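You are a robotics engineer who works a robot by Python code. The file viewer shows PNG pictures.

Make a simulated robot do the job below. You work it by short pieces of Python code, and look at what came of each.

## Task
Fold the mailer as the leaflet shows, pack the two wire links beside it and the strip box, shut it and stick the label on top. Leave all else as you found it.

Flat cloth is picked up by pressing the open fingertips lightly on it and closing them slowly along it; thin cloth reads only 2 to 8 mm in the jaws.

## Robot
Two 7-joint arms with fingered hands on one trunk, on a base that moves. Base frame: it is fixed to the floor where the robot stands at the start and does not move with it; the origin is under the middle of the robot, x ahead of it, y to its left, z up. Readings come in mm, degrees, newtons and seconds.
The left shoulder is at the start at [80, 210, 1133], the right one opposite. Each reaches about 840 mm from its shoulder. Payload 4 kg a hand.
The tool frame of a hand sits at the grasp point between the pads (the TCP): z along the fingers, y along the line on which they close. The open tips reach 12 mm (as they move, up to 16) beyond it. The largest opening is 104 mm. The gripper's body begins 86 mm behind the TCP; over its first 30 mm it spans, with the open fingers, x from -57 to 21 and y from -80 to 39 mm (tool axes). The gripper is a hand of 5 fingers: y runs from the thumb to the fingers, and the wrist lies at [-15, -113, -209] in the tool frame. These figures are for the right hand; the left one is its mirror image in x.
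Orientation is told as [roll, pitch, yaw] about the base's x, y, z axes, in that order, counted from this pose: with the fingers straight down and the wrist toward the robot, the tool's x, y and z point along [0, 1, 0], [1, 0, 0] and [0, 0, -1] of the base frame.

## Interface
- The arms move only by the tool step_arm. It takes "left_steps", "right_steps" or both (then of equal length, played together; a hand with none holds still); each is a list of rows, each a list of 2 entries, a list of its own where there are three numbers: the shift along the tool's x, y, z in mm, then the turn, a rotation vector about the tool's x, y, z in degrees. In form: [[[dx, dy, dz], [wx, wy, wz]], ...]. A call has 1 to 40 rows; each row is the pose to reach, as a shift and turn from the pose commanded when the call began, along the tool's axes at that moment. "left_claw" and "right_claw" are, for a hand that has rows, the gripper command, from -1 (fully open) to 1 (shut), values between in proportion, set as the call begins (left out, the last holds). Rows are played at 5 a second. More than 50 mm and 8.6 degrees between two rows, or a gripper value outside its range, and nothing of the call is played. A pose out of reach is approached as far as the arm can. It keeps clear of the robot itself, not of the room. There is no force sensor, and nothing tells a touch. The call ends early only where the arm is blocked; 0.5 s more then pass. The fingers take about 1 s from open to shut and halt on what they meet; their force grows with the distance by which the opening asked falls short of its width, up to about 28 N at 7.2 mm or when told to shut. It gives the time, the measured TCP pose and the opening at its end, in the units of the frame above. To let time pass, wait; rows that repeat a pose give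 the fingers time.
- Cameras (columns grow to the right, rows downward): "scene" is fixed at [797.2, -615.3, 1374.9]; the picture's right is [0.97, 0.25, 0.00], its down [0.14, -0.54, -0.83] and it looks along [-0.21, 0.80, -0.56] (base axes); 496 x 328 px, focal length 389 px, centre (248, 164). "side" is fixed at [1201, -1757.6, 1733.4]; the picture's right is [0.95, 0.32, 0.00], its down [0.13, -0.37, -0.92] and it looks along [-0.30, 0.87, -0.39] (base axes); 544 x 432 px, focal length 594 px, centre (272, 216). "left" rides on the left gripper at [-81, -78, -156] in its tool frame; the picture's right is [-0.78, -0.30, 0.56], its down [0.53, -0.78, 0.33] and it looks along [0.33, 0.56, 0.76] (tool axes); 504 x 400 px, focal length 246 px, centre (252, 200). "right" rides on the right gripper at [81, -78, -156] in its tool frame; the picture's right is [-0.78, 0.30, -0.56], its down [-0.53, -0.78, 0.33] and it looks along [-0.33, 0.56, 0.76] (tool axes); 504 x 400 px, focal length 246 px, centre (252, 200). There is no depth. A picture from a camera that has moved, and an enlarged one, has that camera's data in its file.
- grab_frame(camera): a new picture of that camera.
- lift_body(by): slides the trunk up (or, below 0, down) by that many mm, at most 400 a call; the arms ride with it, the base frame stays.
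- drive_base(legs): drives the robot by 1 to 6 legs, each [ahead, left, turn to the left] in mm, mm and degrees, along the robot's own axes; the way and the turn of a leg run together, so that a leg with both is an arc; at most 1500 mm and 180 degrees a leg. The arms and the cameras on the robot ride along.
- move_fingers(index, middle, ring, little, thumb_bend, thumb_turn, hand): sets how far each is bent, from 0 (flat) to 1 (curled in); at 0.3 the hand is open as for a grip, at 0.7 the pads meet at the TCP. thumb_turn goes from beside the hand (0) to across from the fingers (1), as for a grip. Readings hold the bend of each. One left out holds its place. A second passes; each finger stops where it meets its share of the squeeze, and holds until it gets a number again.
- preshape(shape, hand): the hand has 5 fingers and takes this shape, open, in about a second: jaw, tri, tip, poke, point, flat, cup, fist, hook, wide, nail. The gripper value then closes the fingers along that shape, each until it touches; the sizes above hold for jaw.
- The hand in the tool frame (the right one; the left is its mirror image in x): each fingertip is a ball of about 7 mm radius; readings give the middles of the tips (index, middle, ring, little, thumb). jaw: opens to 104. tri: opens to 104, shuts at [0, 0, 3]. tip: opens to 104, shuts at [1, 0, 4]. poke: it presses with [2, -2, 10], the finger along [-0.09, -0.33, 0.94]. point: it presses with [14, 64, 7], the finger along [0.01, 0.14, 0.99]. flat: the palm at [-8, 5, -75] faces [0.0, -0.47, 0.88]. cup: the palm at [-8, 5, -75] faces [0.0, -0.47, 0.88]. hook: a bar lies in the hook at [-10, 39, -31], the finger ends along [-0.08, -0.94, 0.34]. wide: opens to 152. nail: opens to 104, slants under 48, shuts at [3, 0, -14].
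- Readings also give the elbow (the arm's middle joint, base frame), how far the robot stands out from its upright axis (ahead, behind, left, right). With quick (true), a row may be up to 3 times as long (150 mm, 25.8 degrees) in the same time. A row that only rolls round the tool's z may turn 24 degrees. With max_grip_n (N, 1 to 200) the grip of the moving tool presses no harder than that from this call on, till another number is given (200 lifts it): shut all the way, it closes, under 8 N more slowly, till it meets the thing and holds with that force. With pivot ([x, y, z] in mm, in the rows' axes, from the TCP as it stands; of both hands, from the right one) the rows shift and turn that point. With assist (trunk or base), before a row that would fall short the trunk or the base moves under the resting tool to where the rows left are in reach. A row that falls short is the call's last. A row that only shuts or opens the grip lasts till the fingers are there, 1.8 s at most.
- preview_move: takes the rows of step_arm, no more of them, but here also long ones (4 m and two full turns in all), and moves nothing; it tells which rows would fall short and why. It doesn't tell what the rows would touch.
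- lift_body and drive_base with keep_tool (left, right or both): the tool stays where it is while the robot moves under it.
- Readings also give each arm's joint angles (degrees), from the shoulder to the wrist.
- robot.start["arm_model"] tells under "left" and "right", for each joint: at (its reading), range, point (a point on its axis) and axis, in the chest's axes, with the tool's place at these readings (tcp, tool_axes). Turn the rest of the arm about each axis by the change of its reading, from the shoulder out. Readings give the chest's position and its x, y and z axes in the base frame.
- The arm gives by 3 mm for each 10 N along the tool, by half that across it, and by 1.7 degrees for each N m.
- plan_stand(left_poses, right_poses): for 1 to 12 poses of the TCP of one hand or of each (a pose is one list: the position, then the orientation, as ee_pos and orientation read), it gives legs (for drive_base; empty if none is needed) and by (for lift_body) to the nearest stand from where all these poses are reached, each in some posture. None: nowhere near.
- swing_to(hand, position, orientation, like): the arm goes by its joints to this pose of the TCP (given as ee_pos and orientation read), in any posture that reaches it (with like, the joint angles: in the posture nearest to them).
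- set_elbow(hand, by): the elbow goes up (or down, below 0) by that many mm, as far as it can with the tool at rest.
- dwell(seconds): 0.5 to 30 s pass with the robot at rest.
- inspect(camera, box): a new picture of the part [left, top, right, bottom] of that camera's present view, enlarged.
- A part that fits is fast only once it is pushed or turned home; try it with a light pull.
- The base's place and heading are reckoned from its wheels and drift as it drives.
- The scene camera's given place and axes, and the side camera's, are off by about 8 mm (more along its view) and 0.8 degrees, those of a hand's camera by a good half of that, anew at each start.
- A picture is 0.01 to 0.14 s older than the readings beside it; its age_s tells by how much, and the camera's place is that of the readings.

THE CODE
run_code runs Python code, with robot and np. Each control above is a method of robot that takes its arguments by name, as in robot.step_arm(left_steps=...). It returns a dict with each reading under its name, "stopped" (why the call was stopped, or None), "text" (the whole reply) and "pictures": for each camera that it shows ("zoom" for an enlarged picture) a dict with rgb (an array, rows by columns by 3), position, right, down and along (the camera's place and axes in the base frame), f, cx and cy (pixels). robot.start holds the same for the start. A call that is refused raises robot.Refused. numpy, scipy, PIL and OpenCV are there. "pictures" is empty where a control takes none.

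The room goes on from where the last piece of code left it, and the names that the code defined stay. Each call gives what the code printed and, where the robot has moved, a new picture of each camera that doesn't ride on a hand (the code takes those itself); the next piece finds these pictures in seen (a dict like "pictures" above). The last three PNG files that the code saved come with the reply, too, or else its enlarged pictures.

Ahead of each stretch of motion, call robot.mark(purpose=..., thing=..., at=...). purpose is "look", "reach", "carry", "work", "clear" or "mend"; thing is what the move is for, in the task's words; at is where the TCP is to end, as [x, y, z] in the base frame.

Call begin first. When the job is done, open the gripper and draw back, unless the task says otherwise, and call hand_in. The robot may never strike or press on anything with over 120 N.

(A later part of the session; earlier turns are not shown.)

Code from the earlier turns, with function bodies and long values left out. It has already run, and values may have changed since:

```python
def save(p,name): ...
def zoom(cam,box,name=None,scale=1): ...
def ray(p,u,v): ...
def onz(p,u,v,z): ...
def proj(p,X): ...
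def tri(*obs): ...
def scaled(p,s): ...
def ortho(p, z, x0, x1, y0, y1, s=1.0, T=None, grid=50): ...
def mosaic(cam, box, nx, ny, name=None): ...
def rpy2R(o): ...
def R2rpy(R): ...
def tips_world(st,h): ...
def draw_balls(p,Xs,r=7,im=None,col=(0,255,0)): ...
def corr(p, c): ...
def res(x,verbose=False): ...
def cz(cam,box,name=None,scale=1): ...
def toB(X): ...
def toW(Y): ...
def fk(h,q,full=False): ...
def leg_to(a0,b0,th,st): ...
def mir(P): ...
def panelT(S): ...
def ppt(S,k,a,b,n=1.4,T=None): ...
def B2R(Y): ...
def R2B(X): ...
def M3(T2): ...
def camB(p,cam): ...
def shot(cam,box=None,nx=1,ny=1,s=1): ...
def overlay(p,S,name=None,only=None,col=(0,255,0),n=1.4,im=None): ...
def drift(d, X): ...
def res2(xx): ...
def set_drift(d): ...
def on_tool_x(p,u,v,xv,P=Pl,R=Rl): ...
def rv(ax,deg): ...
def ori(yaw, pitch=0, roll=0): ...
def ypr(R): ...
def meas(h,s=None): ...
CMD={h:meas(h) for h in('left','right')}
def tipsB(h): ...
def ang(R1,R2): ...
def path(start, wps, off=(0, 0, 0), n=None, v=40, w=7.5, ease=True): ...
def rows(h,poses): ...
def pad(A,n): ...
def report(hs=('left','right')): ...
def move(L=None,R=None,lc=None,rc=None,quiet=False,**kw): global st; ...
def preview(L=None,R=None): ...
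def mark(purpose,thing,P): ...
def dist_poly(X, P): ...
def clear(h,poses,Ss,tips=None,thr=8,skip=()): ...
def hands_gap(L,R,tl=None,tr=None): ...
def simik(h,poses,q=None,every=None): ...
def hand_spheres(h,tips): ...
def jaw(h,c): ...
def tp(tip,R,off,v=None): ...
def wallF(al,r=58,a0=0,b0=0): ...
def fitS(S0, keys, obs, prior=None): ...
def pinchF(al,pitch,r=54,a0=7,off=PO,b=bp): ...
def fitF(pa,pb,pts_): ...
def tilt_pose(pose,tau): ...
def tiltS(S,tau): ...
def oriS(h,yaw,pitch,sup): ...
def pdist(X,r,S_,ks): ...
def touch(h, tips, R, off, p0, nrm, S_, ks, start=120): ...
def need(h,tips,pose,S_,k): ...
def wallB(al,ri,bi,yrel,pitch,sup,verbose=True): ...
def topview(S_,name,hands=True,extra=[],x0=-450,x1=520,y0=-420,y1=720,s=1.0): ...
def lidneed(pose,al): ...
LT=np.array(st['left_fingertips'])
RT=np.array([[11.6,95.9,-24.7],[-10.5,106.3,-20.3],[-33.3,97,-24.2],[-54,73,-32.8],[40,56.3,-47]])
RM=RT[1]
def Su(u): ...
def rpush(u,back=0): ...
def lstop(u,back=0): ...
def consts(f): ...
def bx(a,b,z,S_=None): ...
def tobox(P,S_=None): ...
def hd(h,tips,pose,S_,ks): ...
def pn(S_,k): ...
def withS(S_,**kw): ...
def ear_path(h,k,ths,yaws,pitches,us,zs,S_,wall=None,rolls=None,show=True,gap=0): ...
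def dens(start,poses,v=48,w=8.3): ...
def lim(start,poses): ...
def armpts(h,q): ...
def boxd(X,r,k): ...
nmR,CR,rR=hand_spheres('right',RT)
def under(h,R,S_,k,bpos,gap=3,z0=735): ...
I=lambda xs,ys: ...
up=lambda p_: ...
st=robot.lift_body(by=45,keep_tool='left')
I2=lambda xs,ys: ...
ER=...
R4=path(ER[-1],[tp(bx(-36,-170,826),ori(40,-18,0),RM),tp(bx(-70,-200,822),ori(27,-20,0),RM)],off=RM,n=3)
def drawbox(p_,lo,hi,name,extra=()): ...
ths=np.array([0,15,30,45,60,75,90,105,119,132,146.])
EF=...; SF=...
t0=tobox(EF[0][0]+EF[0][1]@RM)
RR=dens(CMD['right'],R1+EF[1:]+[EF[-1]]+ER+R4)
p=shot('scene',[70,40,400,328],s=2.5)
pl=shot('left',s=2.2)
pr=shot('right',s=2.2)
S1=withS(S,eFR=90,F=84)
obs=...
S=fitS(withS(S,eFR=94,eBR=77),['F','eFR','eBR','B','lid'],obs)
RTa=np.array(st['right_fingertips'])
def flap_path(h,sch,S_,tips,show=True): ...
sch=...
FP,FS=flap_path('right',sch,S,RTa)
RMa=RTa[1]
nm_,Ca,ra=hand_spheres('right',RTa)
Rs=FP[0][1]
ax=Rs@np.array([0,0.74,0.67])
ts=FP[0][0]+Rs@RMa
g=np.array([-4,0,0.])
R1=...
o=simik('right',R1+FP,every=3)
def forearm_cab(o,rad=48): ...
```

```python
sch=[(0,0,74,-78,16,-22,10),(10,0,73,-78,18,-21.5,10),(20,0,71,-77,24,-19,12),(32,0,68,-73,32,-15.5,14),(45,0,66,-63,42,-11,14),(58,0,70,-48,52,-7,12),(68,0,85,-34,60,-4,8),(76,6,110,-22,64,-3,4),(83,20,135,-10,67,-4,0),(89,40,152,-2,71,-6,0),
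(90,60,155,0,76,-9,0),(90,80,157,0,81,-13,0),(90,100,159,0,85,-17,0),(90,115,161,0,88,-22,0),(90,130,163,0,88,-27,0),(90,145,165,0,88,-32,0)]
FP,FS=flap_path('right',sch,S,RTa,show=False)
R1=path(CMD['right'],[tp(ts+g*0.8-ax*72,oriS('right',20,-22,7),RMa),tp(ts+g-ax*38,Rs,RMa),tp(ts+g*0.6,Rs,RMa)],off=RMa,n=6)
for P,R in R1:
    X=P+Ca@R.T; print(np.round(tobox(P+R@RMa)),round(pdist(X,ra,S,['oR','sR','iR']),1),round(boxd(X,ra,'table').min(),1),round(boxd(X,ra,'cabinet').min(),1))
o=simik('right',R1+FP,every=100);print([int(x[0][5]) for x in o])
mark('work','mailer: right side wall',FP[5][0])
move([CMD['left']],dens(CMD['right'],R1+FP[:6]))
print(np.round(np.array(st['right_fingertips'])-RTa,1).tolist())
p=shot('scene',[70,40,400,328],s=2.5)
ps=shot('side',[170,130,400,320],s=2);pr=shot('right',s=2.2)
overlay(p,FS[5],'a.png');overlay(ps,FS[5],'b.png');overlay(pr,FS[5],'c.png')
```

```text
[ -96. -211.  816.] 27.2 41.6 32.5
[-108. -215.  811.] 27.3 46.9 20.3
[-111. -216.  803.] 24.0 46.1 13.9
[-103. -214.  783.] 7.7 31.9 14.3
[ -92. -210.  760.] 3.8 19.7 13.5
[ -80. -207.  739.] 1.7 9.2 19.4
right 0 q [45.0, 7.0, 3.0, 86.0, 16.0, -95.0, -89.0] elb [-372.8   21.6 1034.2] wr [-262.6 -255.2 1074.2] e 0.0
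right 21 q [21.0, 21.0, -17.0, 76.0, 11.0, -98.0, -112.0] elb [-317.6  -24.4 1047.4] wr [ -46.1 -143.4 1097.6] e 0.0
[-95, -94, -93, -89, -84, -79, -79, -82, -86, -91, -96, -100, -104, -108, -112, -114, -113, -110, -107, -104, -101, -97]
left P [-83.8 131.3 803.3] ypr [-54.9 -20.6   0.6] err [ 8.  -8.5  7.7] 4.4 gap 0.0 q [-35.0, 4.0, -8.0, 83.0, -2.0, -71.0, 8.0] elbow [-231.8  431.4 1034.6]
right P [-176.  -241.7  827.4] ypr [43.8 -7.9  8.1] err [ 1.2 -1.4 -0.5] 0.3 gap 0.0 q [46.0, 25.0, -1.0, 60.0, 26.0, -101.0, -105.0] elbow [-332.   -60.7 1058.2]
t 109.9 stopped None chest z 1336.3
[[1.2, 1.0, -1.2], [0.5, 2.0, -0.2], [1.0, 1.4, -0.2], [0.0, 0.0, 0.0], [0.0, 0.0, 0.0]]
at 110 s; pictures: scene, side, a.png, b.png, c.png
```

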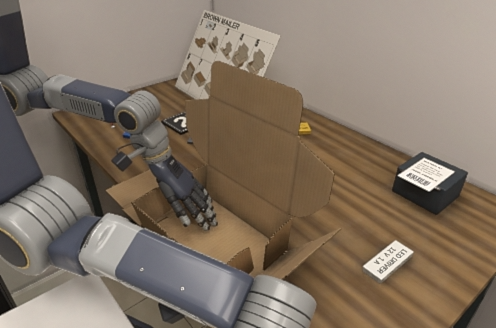

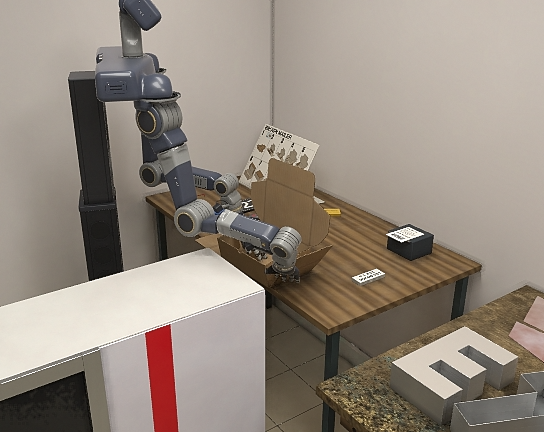

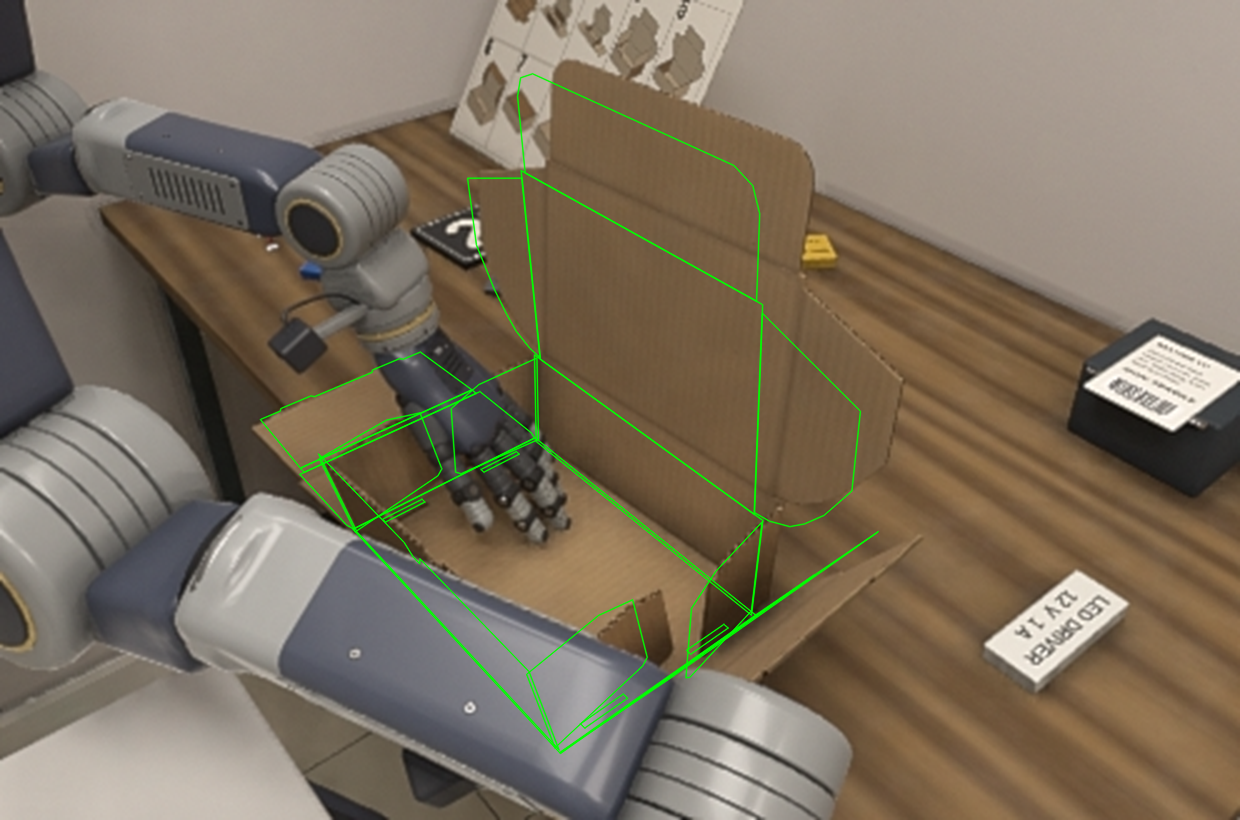

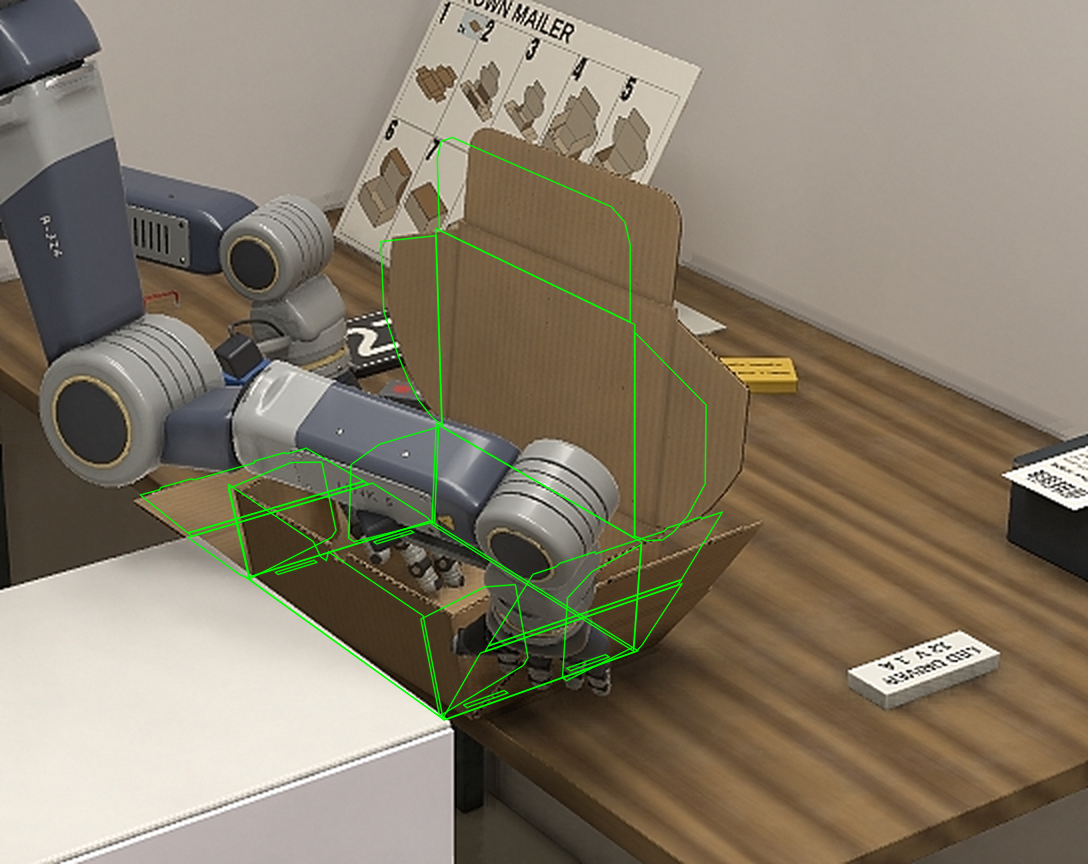

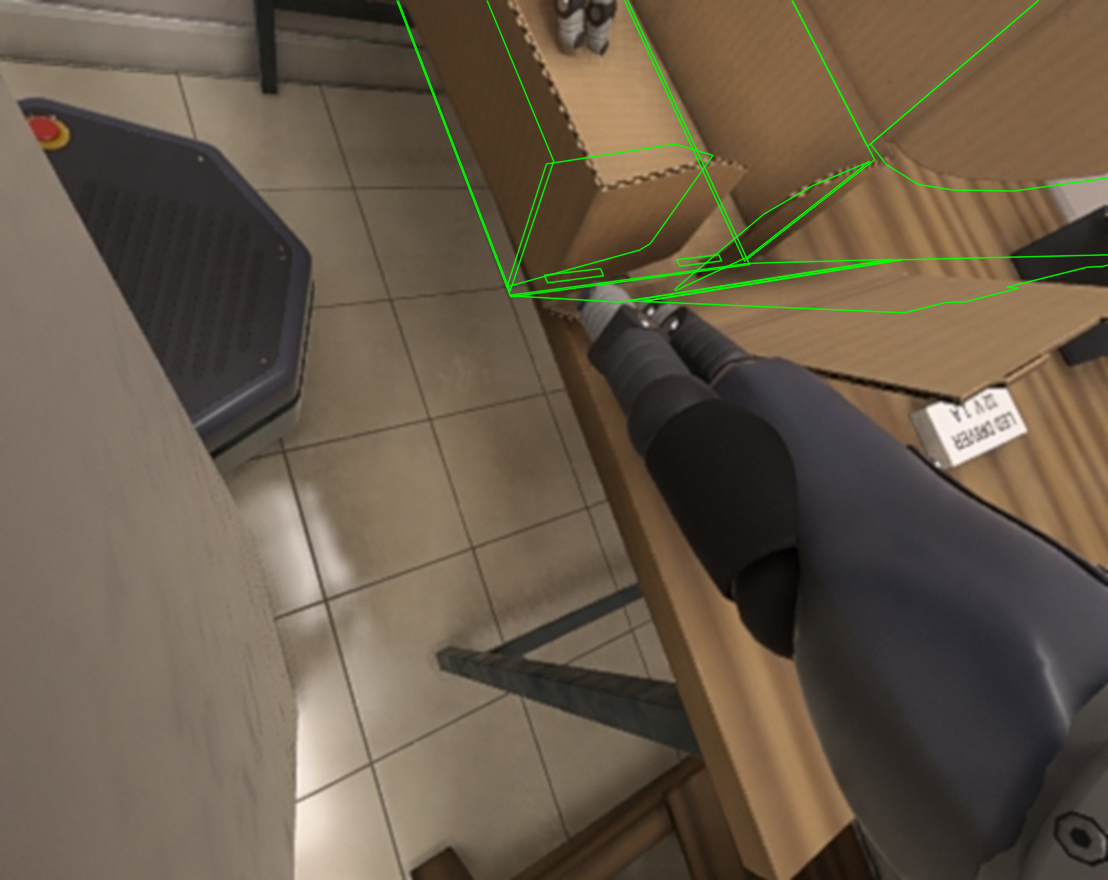

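```python
pl=shot('left',s=2.2)
obs=[(p,'iR',80.6,-312.3,922,536,0),(p,'wR',308,-200,903,378,0),(p,'lid',342,-122,803,272),(p,'iL',-80.6,312.3,252,427),(p,'eFR',-156,-212,660,592,0),
(pr,'F',-174.2,-130,602,187,0),(pr,'eFR',-156,-212,745,168,0),(pr,'iR',-80.6,-312.3,958,400,0),(ps,'iR',80.6,-312.3,761,522,0),(ps,'wR',308,-200,748,390,0),(ps,'iL',-80.6,312.3,135,501),(pr,'B',174.3,-130,887,152,0),(pr,'F',-86.5,-130,540,300,0)]
S2=fitS(withS(FS[5],yaw=6,oR=53),['a','b','yaw','F','eFR','B','lid','oR','iR'],obs)
overlay(p,S2,'a.png');overlay(pl,S2,'b.png');overlay(pr,S2,'c.png')
print(np.round(tobox(tipsB('left')[1],S2),1),np.round([tobox(t,S2) for t in tipsB('right')]).tolist())
```

```text
{'a': -40.2, 'b': 14.4, 'yaw': 4.7, 'F': 79.1, 'B': 89.5, 'lid': -7.7, 'wL': 0, 'eBL': 89.6, 'eFL': 90.0, 'eBR': 77.1, 'eFR': 92.0, 'oR': 52.3, 'sR': 0.0, 'iR': 0.0} res [2.0, 2.0, 7.3, 2.4, 0.9, 3.3, 2.9, 1.2, 1.3, 1.0, 2.7, 1.6, 4.9]
[ 31.6  32.3 786.1] [[-86.0, -172.0, 841.0], [-68.0, -185.0, 826.0], [-57.0, -207.0, 833.0], [-60.0, -239.0, 843.0], [-129.0, -178.0, 872.0]]
at 110 s; pictures: a.png, b.png, c.png
```

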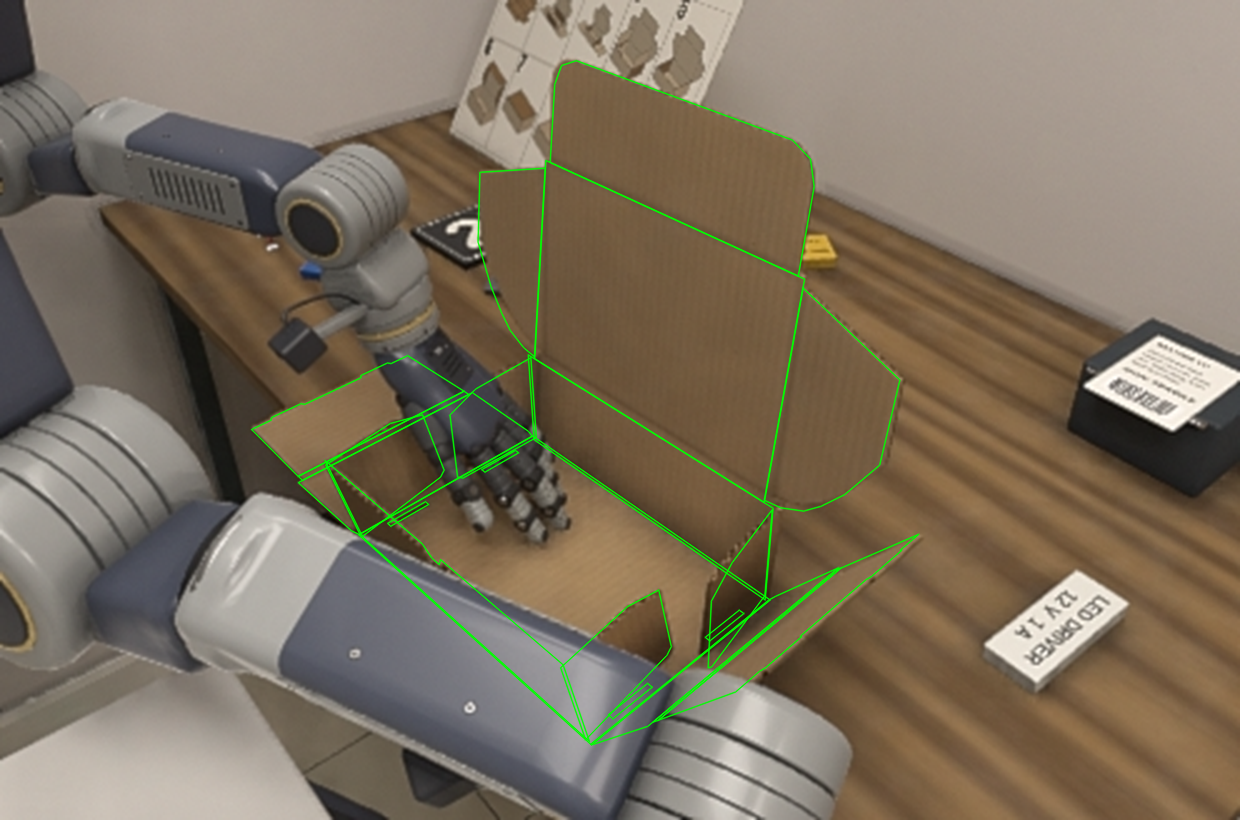

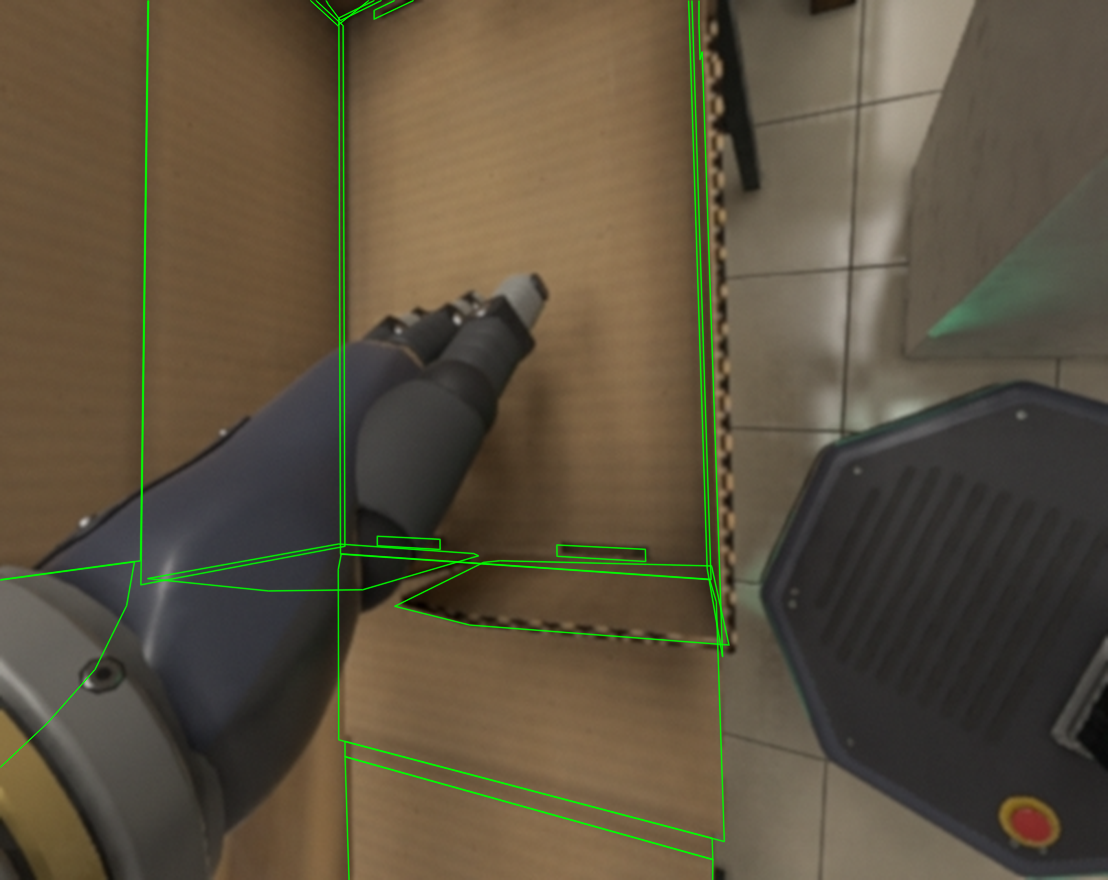

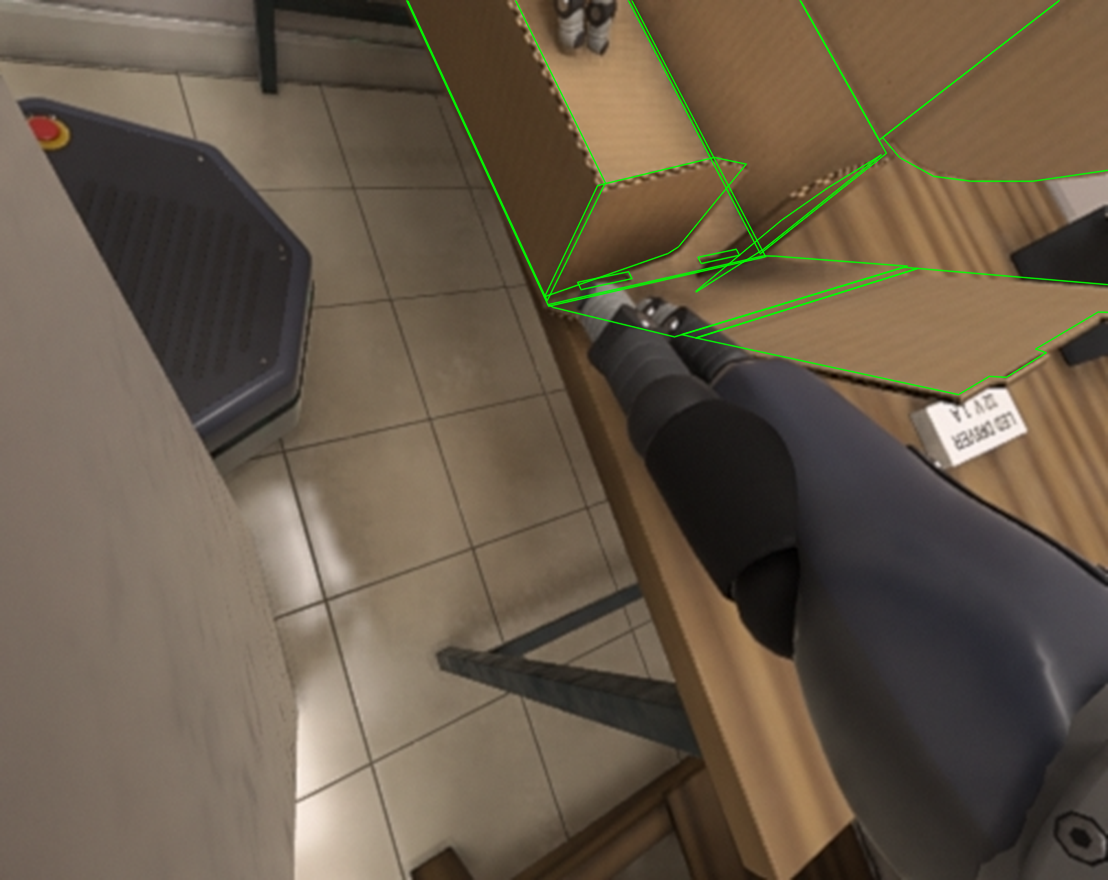

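```python
S=withS(S2,B=86,lid=-3,oR=0,eBR=85)
RTa=np.array(st['right_fingertips'])
sch=[(62,0,74,-54,54,-6,11),(70,0,88,-42,59,-4,8),(77,6,112,-30,62,-3,4),(84,20,136,-18,64,-4,0),(89,40,152,-8,67,-6,0),
(90,60,155,-4,72,-9,0),(90,80,157,-3,77,-13,0),(90,100,159,-3,82,-17,0)]
FP,FS=flap_path('right',sch,S,RTa)
o=simik('right',FP,every=100);print([int(x[0][5]) for x in o])
RR=dens(CMD['right'],FP);print(len(RR))
hands_gap([meas('left')],RR,LT,RTa)
mark('work','mailer: right inner flap',FP[-1][0])
move([CMD['left']],RR)
print(np.round(np.array(st['right_fingertips'])-RTa,1).tolist())
p=shot('scene',[70,40,400,328],s=2.5)
ps=shot('side',[170,130,400,320],s=2);pr=shot('right',s=2.2)
overlay(p,FS[-1],'a.png');overlay(ps,FS[-1],'b.png');overlay(pr,FS[-1],'c.png')
```

```text
(62, 0, 74) index_tip 10 c [ -74. -179.  849.] tip [ -54. -190.  835.] tab 48.4 cab 63.0 cam {}
(70, 0, 88) index_tip 10 c [ -64. -175.  870.] tip [ -42. -183.  857.] tab 70.2 cab 82.2 cam {}
(77, 6, 112) index_tip 10 c [ -53. -166.  901.] tip [ -30. -172.  889.] tab 102.1 cab 109.7 cam {}
(84, 20, 136) index_tip 10 c [ -42. -138.  929.] tip [ -18. -142.  918.] tab 131.1 cab 139.8 cam {}
(89, 40, 152) middle_tip 10 c [  -8. -103.  926.] tip [  -8. -103.  926.] tab 138.6 cab 160.0 cam {}
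(90, 60, 155) middle_tip 10 c [ -4. -82. 913.] tip [ -4. -82. 913.] tab 125.6 cab 167.3 cam {}
(90, 80, 157) middle_tip 10 c [ -3. -69. 893.] tip [ -3. -69. 893.] tab 106.5 cab 171.3 cam {}
(90, 100, 159) middle_tip 10 c [ -3. -63. 871.] tip [ -3. -63. 871.] tab 83.6 cab 172.3 cam {}
right 0 q [44.0, 31.0, -3.0, 51.0, 27.0, -101.0, -109.0] elb [-319.6  -86.8 1069.3] wr [-176.5 -350.6 1050.7] e 0.0
right 7 q [24.0, 28.0, -14.0, 71.0, 25.0, -106.0, -114.0] elb [-296.2  -50.7 1061.3] wr [ -42.4 -200.7 1120.1] e 0.0
[-100, -103, -107, -111, -113, -111, -109, -106]
8
hands (100.9, 'thumb_tip', 'middle_tip', 7)
left P [-81.8 132.3 805.1] ypr [-54.3 -20.    0.8] err [10.1 -7.6  9.5] 5.1 gap 0.0 q [-35.0, 4.0, -8.0, 84.0, -3.0, -70.0, 9.0] elbow [-234.   434.8 1039.3]
right P [ -52.9 -150.   886.9] ypr [ 87.  -16.9   0.1] err [1.7 2.7 0. ] 0.4 gap 0.0 q [25.0, 28.0, -16.0, 71.0, 26.0, -106.0, -114.0] elbow [-295.3  -53.4 1062.5]
t 112.0 stopped None chest z 1336.2
[[-0.6, -1.4, 0.8], [0.8, 3.3, -6.2], [0.0, 0.0, 0.0], [-1.0, -0.7, 1.1], [0.0, 0.0, 0.0]]
at 112 s; pictures: scene, side, a.png, b.png, c.png
```

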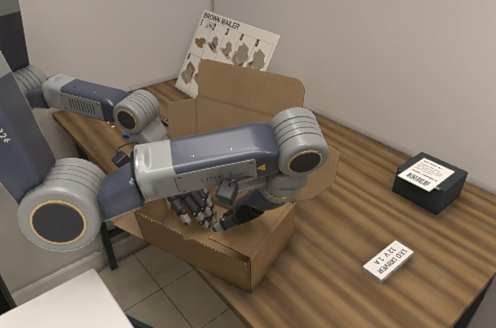

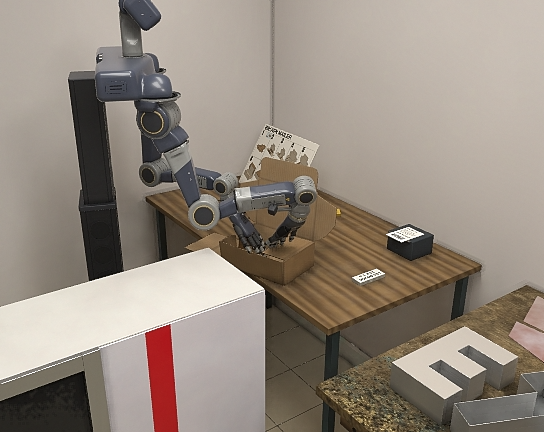

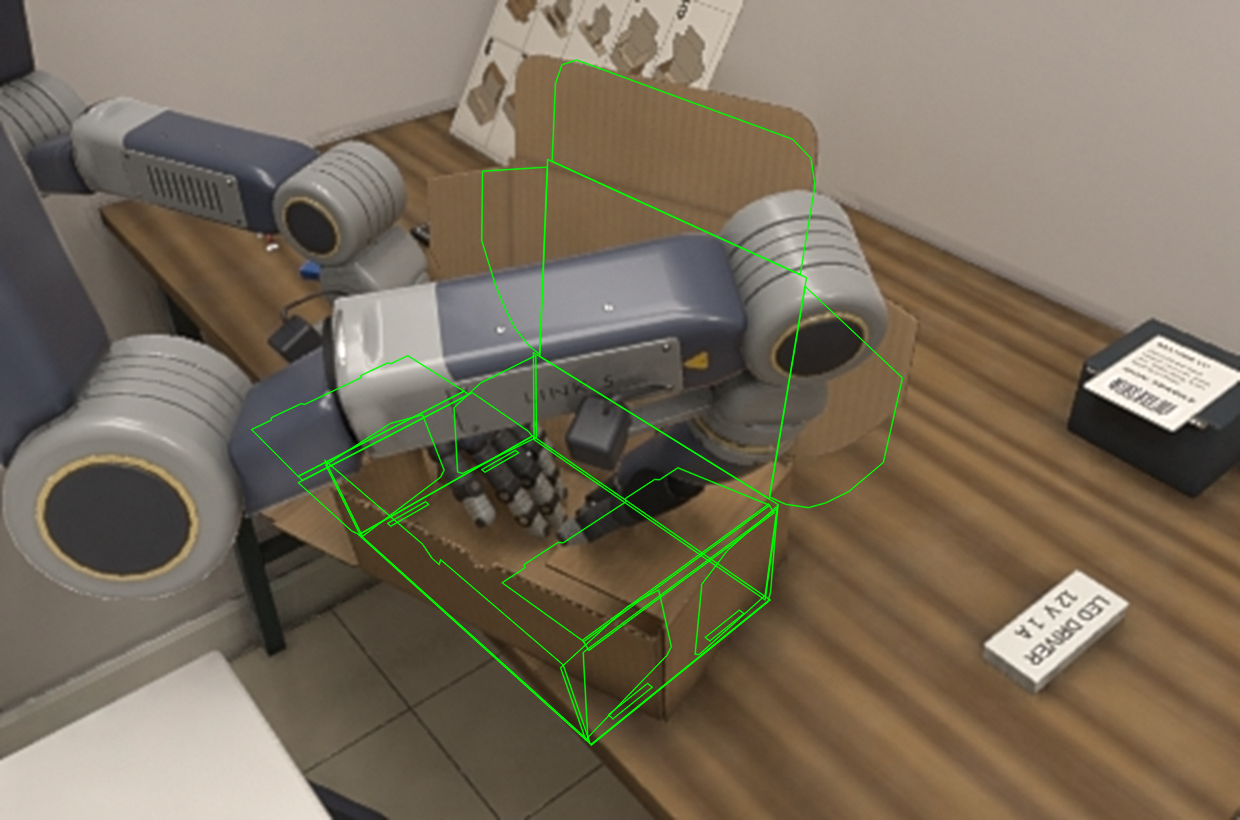

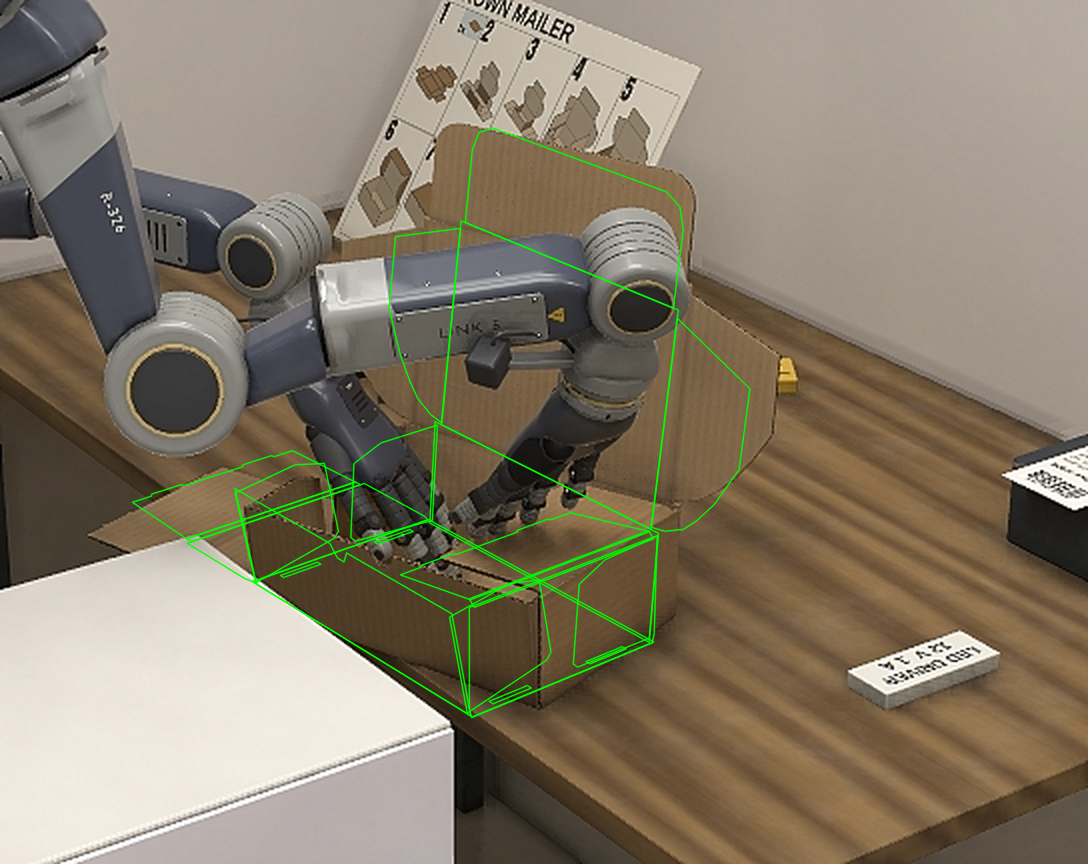

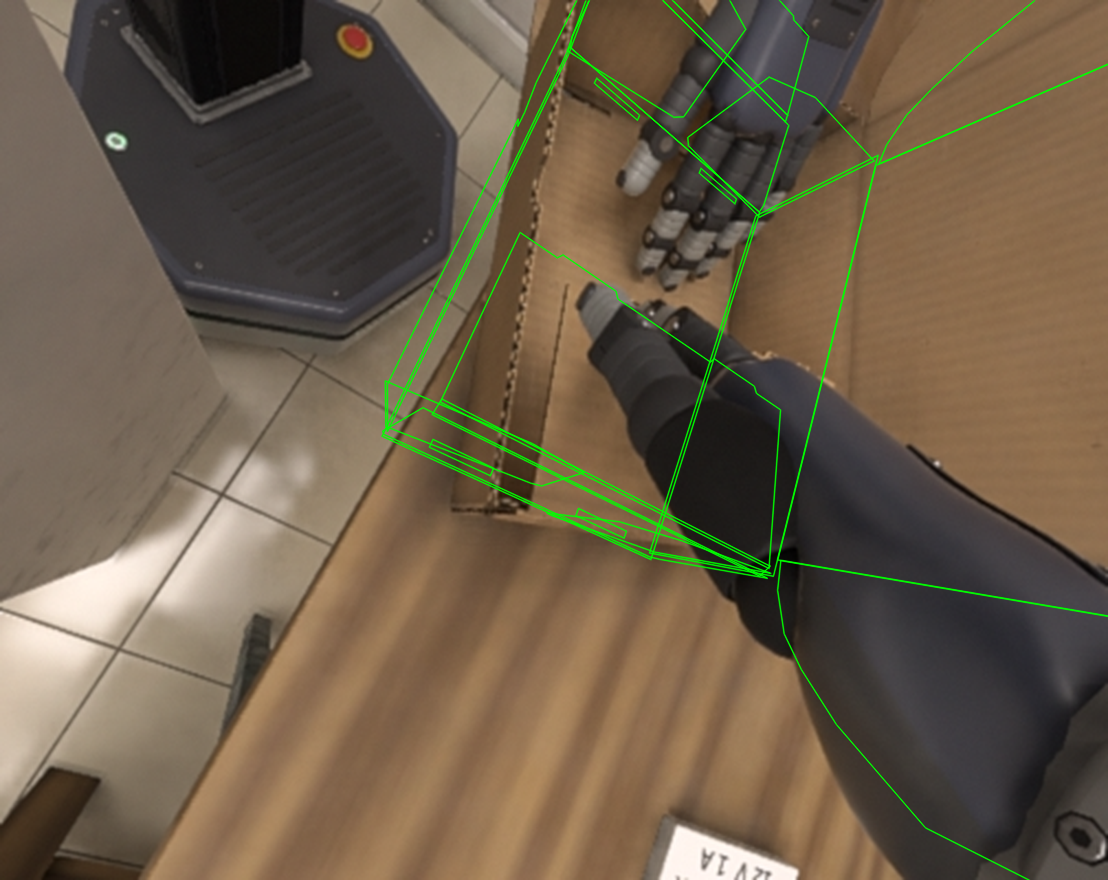

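```python
pl=shot('left',s=2.2)
obs=[(p,'F',-86.5,-132,665,718,-1.5),(p,'F',-174.2,-130,662,628,0),(p,'iR',-80.6,-312.3,546,565,-1),(p,'wR',308,-200,917,323,0),(p,'wL',308,200,428,179),(p,'lid',342,122,511,166),
(ps,'F',-86.5,-132,540,706,-1.5),(ps,'iL',-80.6,312.3,90,536),(ps,'wR',308,-200,780,357,0),(ps,'F',-174.2,-130,537,594,0),
(pr,'F',-86.5,-132,452,510,-1.5),(pr,'F',-174.2,-130,493,511,0),(pr,'iR',-80.6,-312.3,567,285,-1),(pr,'base',-28,126.4,610,114),(pr,'sR',-84,-228,530,503,-1.5)]
S2=fitS(withS(FS[-1],yaw=20,a=-35,b=8),['a','b','yaw','F','B','lid','oR','iR'],obs)
overlay(p,S2,'a.png');overlay(pl,S2,'b.png');overlay(pr,S2,'c.png')
print(np.round([tobox(t,S2) for t in tipsB('left')]).tolist(),np.round([tobox(t,S2) for t in tipsB('right')]).tolist())
clear('left',[meas('left')],S2,skip=('base','table'),thr=20)
```

```text
{'a': -28.3, 'b': 11.5, 'yaw': 18.9, 'F': 87.2, 'B': 91.8, 'lid': -12.6, 'wL': 0, 'eBL': 89.6, 'eFL': 90.0, 'eBR': 85, 'eFR': 92.0, 'oR': 92.3, 'sR': 50.0, 'iR': 40.7} res [4.9, 3.4, 1.8, 0.9, 2.8, 5.2, 3.3, 2.0, 0.8, 5.3, 3.8, 16.4, 3.6, 1.7, 4.6]
[[5.0, 33.0, 794.0], [30.0, 34.0, 787.0], [48.0, 46.0, 794.0], [65.0, 68.0, 814.0], [-31.0, 53.0, 829.0]] [[-50.0, -49.0, 882.0], [-26.0, -47.0, 876.0], [-8.0, -63.0, 881.0], [5.0, -92.0, 897.0], [-87.0, -67.0, 915.0]]
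left near: {'B': (11.8, 'little_tip', 0), 'eFL': (19.0, 'thumb', 0)}
at 113 s; pictures: a.png, b.png, c.png
```

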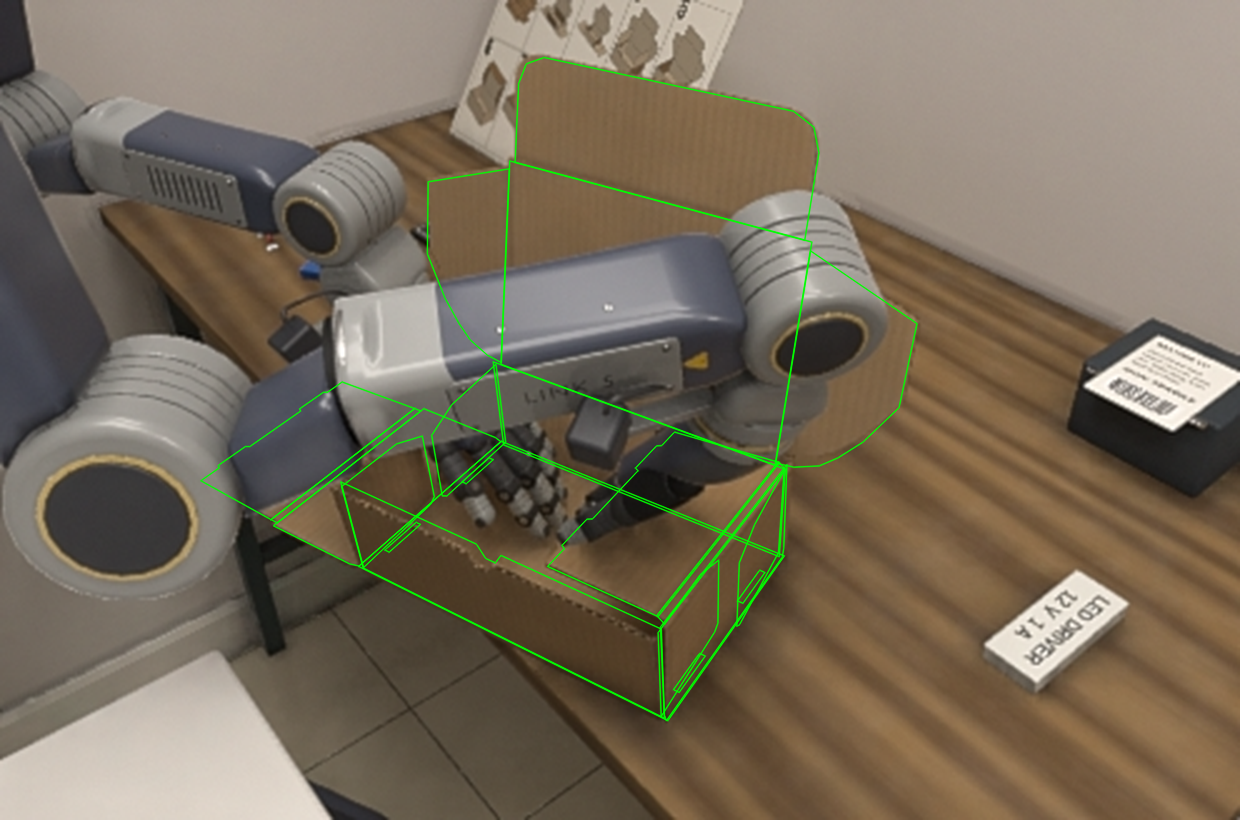

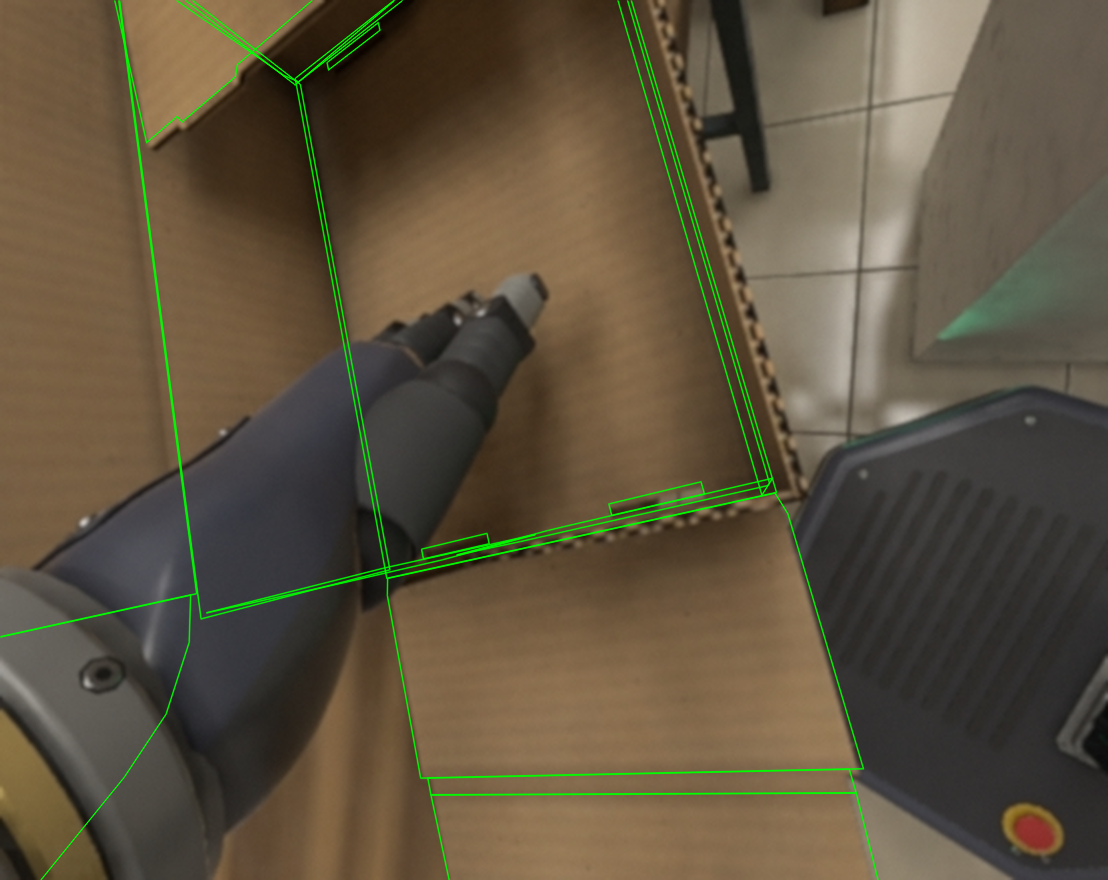

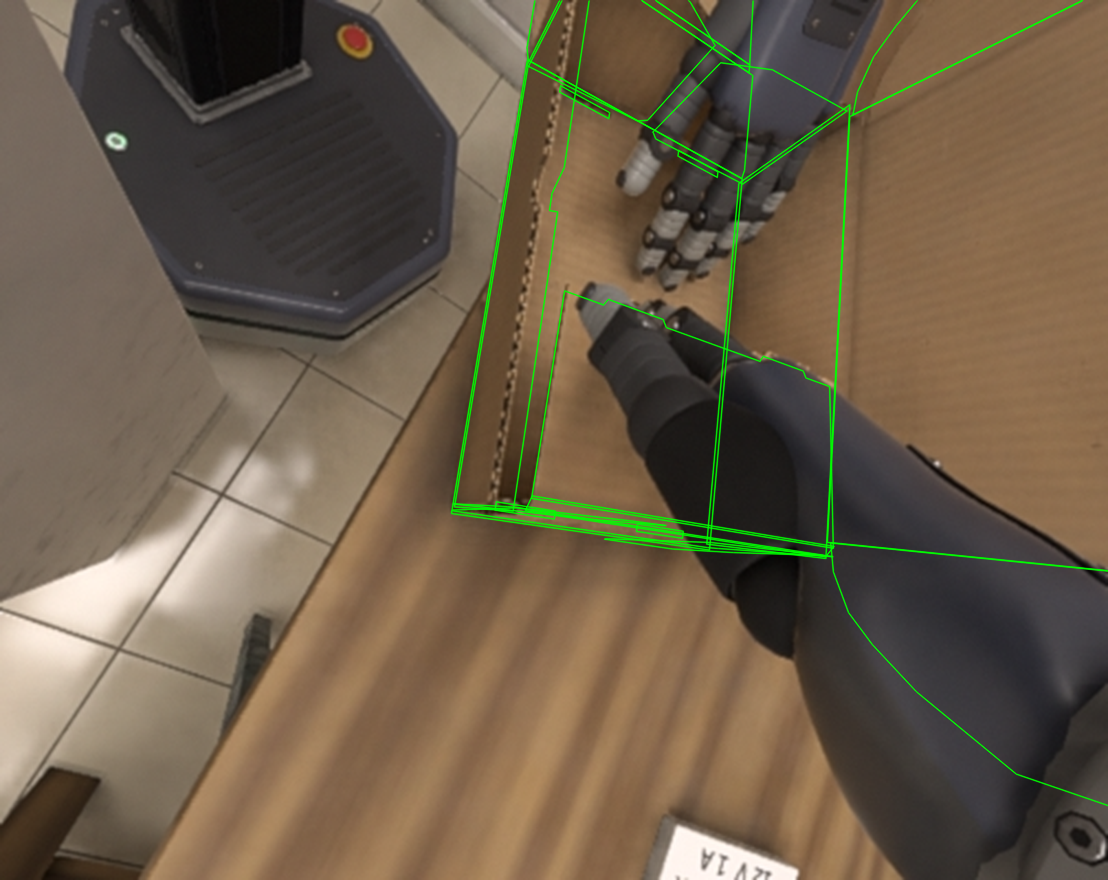

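```python
S=withS(S2,F=81.5,B=88,lid=-8,oR=90,sR=46,iR=46,eBR=90)
mark('work','mailer: right inner flap',CMD['right'][0])
st=robot.preshape(shape='wide',hand='right')
report()
print(st['right_fingertips'],st['right_bend'])
print(np.round([tobox(t) for t in tipsB('right')]).tolist())
p=shot('scene',[70,40,400,328],s=2.5)
ps=shot('side',[200,150,360,300],s=2);pr=shot('right',s=2.2)
overlay(p,S,'a.png');overlay(ps,S,'b.png');overlay(pr,S,'c.png')
```

```text
left P [-82.6 131.6 805.3] ypr [-54.1 -20.    0.8] err [ 9.3 -8.3  9.7] 5.1 gap 0.0 q [-35.0, 4.0, -8.0, 84.0, -3.0, -71.0, 9.0] elbow [-234.   434.8 1039.3]
right P [ -53.2 -149.8  887.4] ypr [ 86.9 -16.7   0.1] err [1.4 2.8 0.5] 0.4 gap 127.8 q [25.0, 28.0, -16.0, 71.0, 26.0, -106.0, -113.0] elbow [-295.3  -53.4 1062.5]
t 113.4 stopped None chest z 1336.2
[[6.1, 82.0, -13.4], [-11.5, 84.8, -13.5], [-27.2, 84.8, -17.6], [-47.2, 75.9, -35.4], [12.1, -74.1, -7.4]] [0.14, 0.15, 0.12, 0.0, 0.02, 0.77]
[[-51.0, -66.0, 877.0], [-33.0, -70.0, 876.0], [-18.0, -75.0, 880.0], [-1.0, -85.0, 899.0], [-113.0, -204.0, 916.0]]
at 114 s; pictures: scene, side, a.png, b.png, c.png
```

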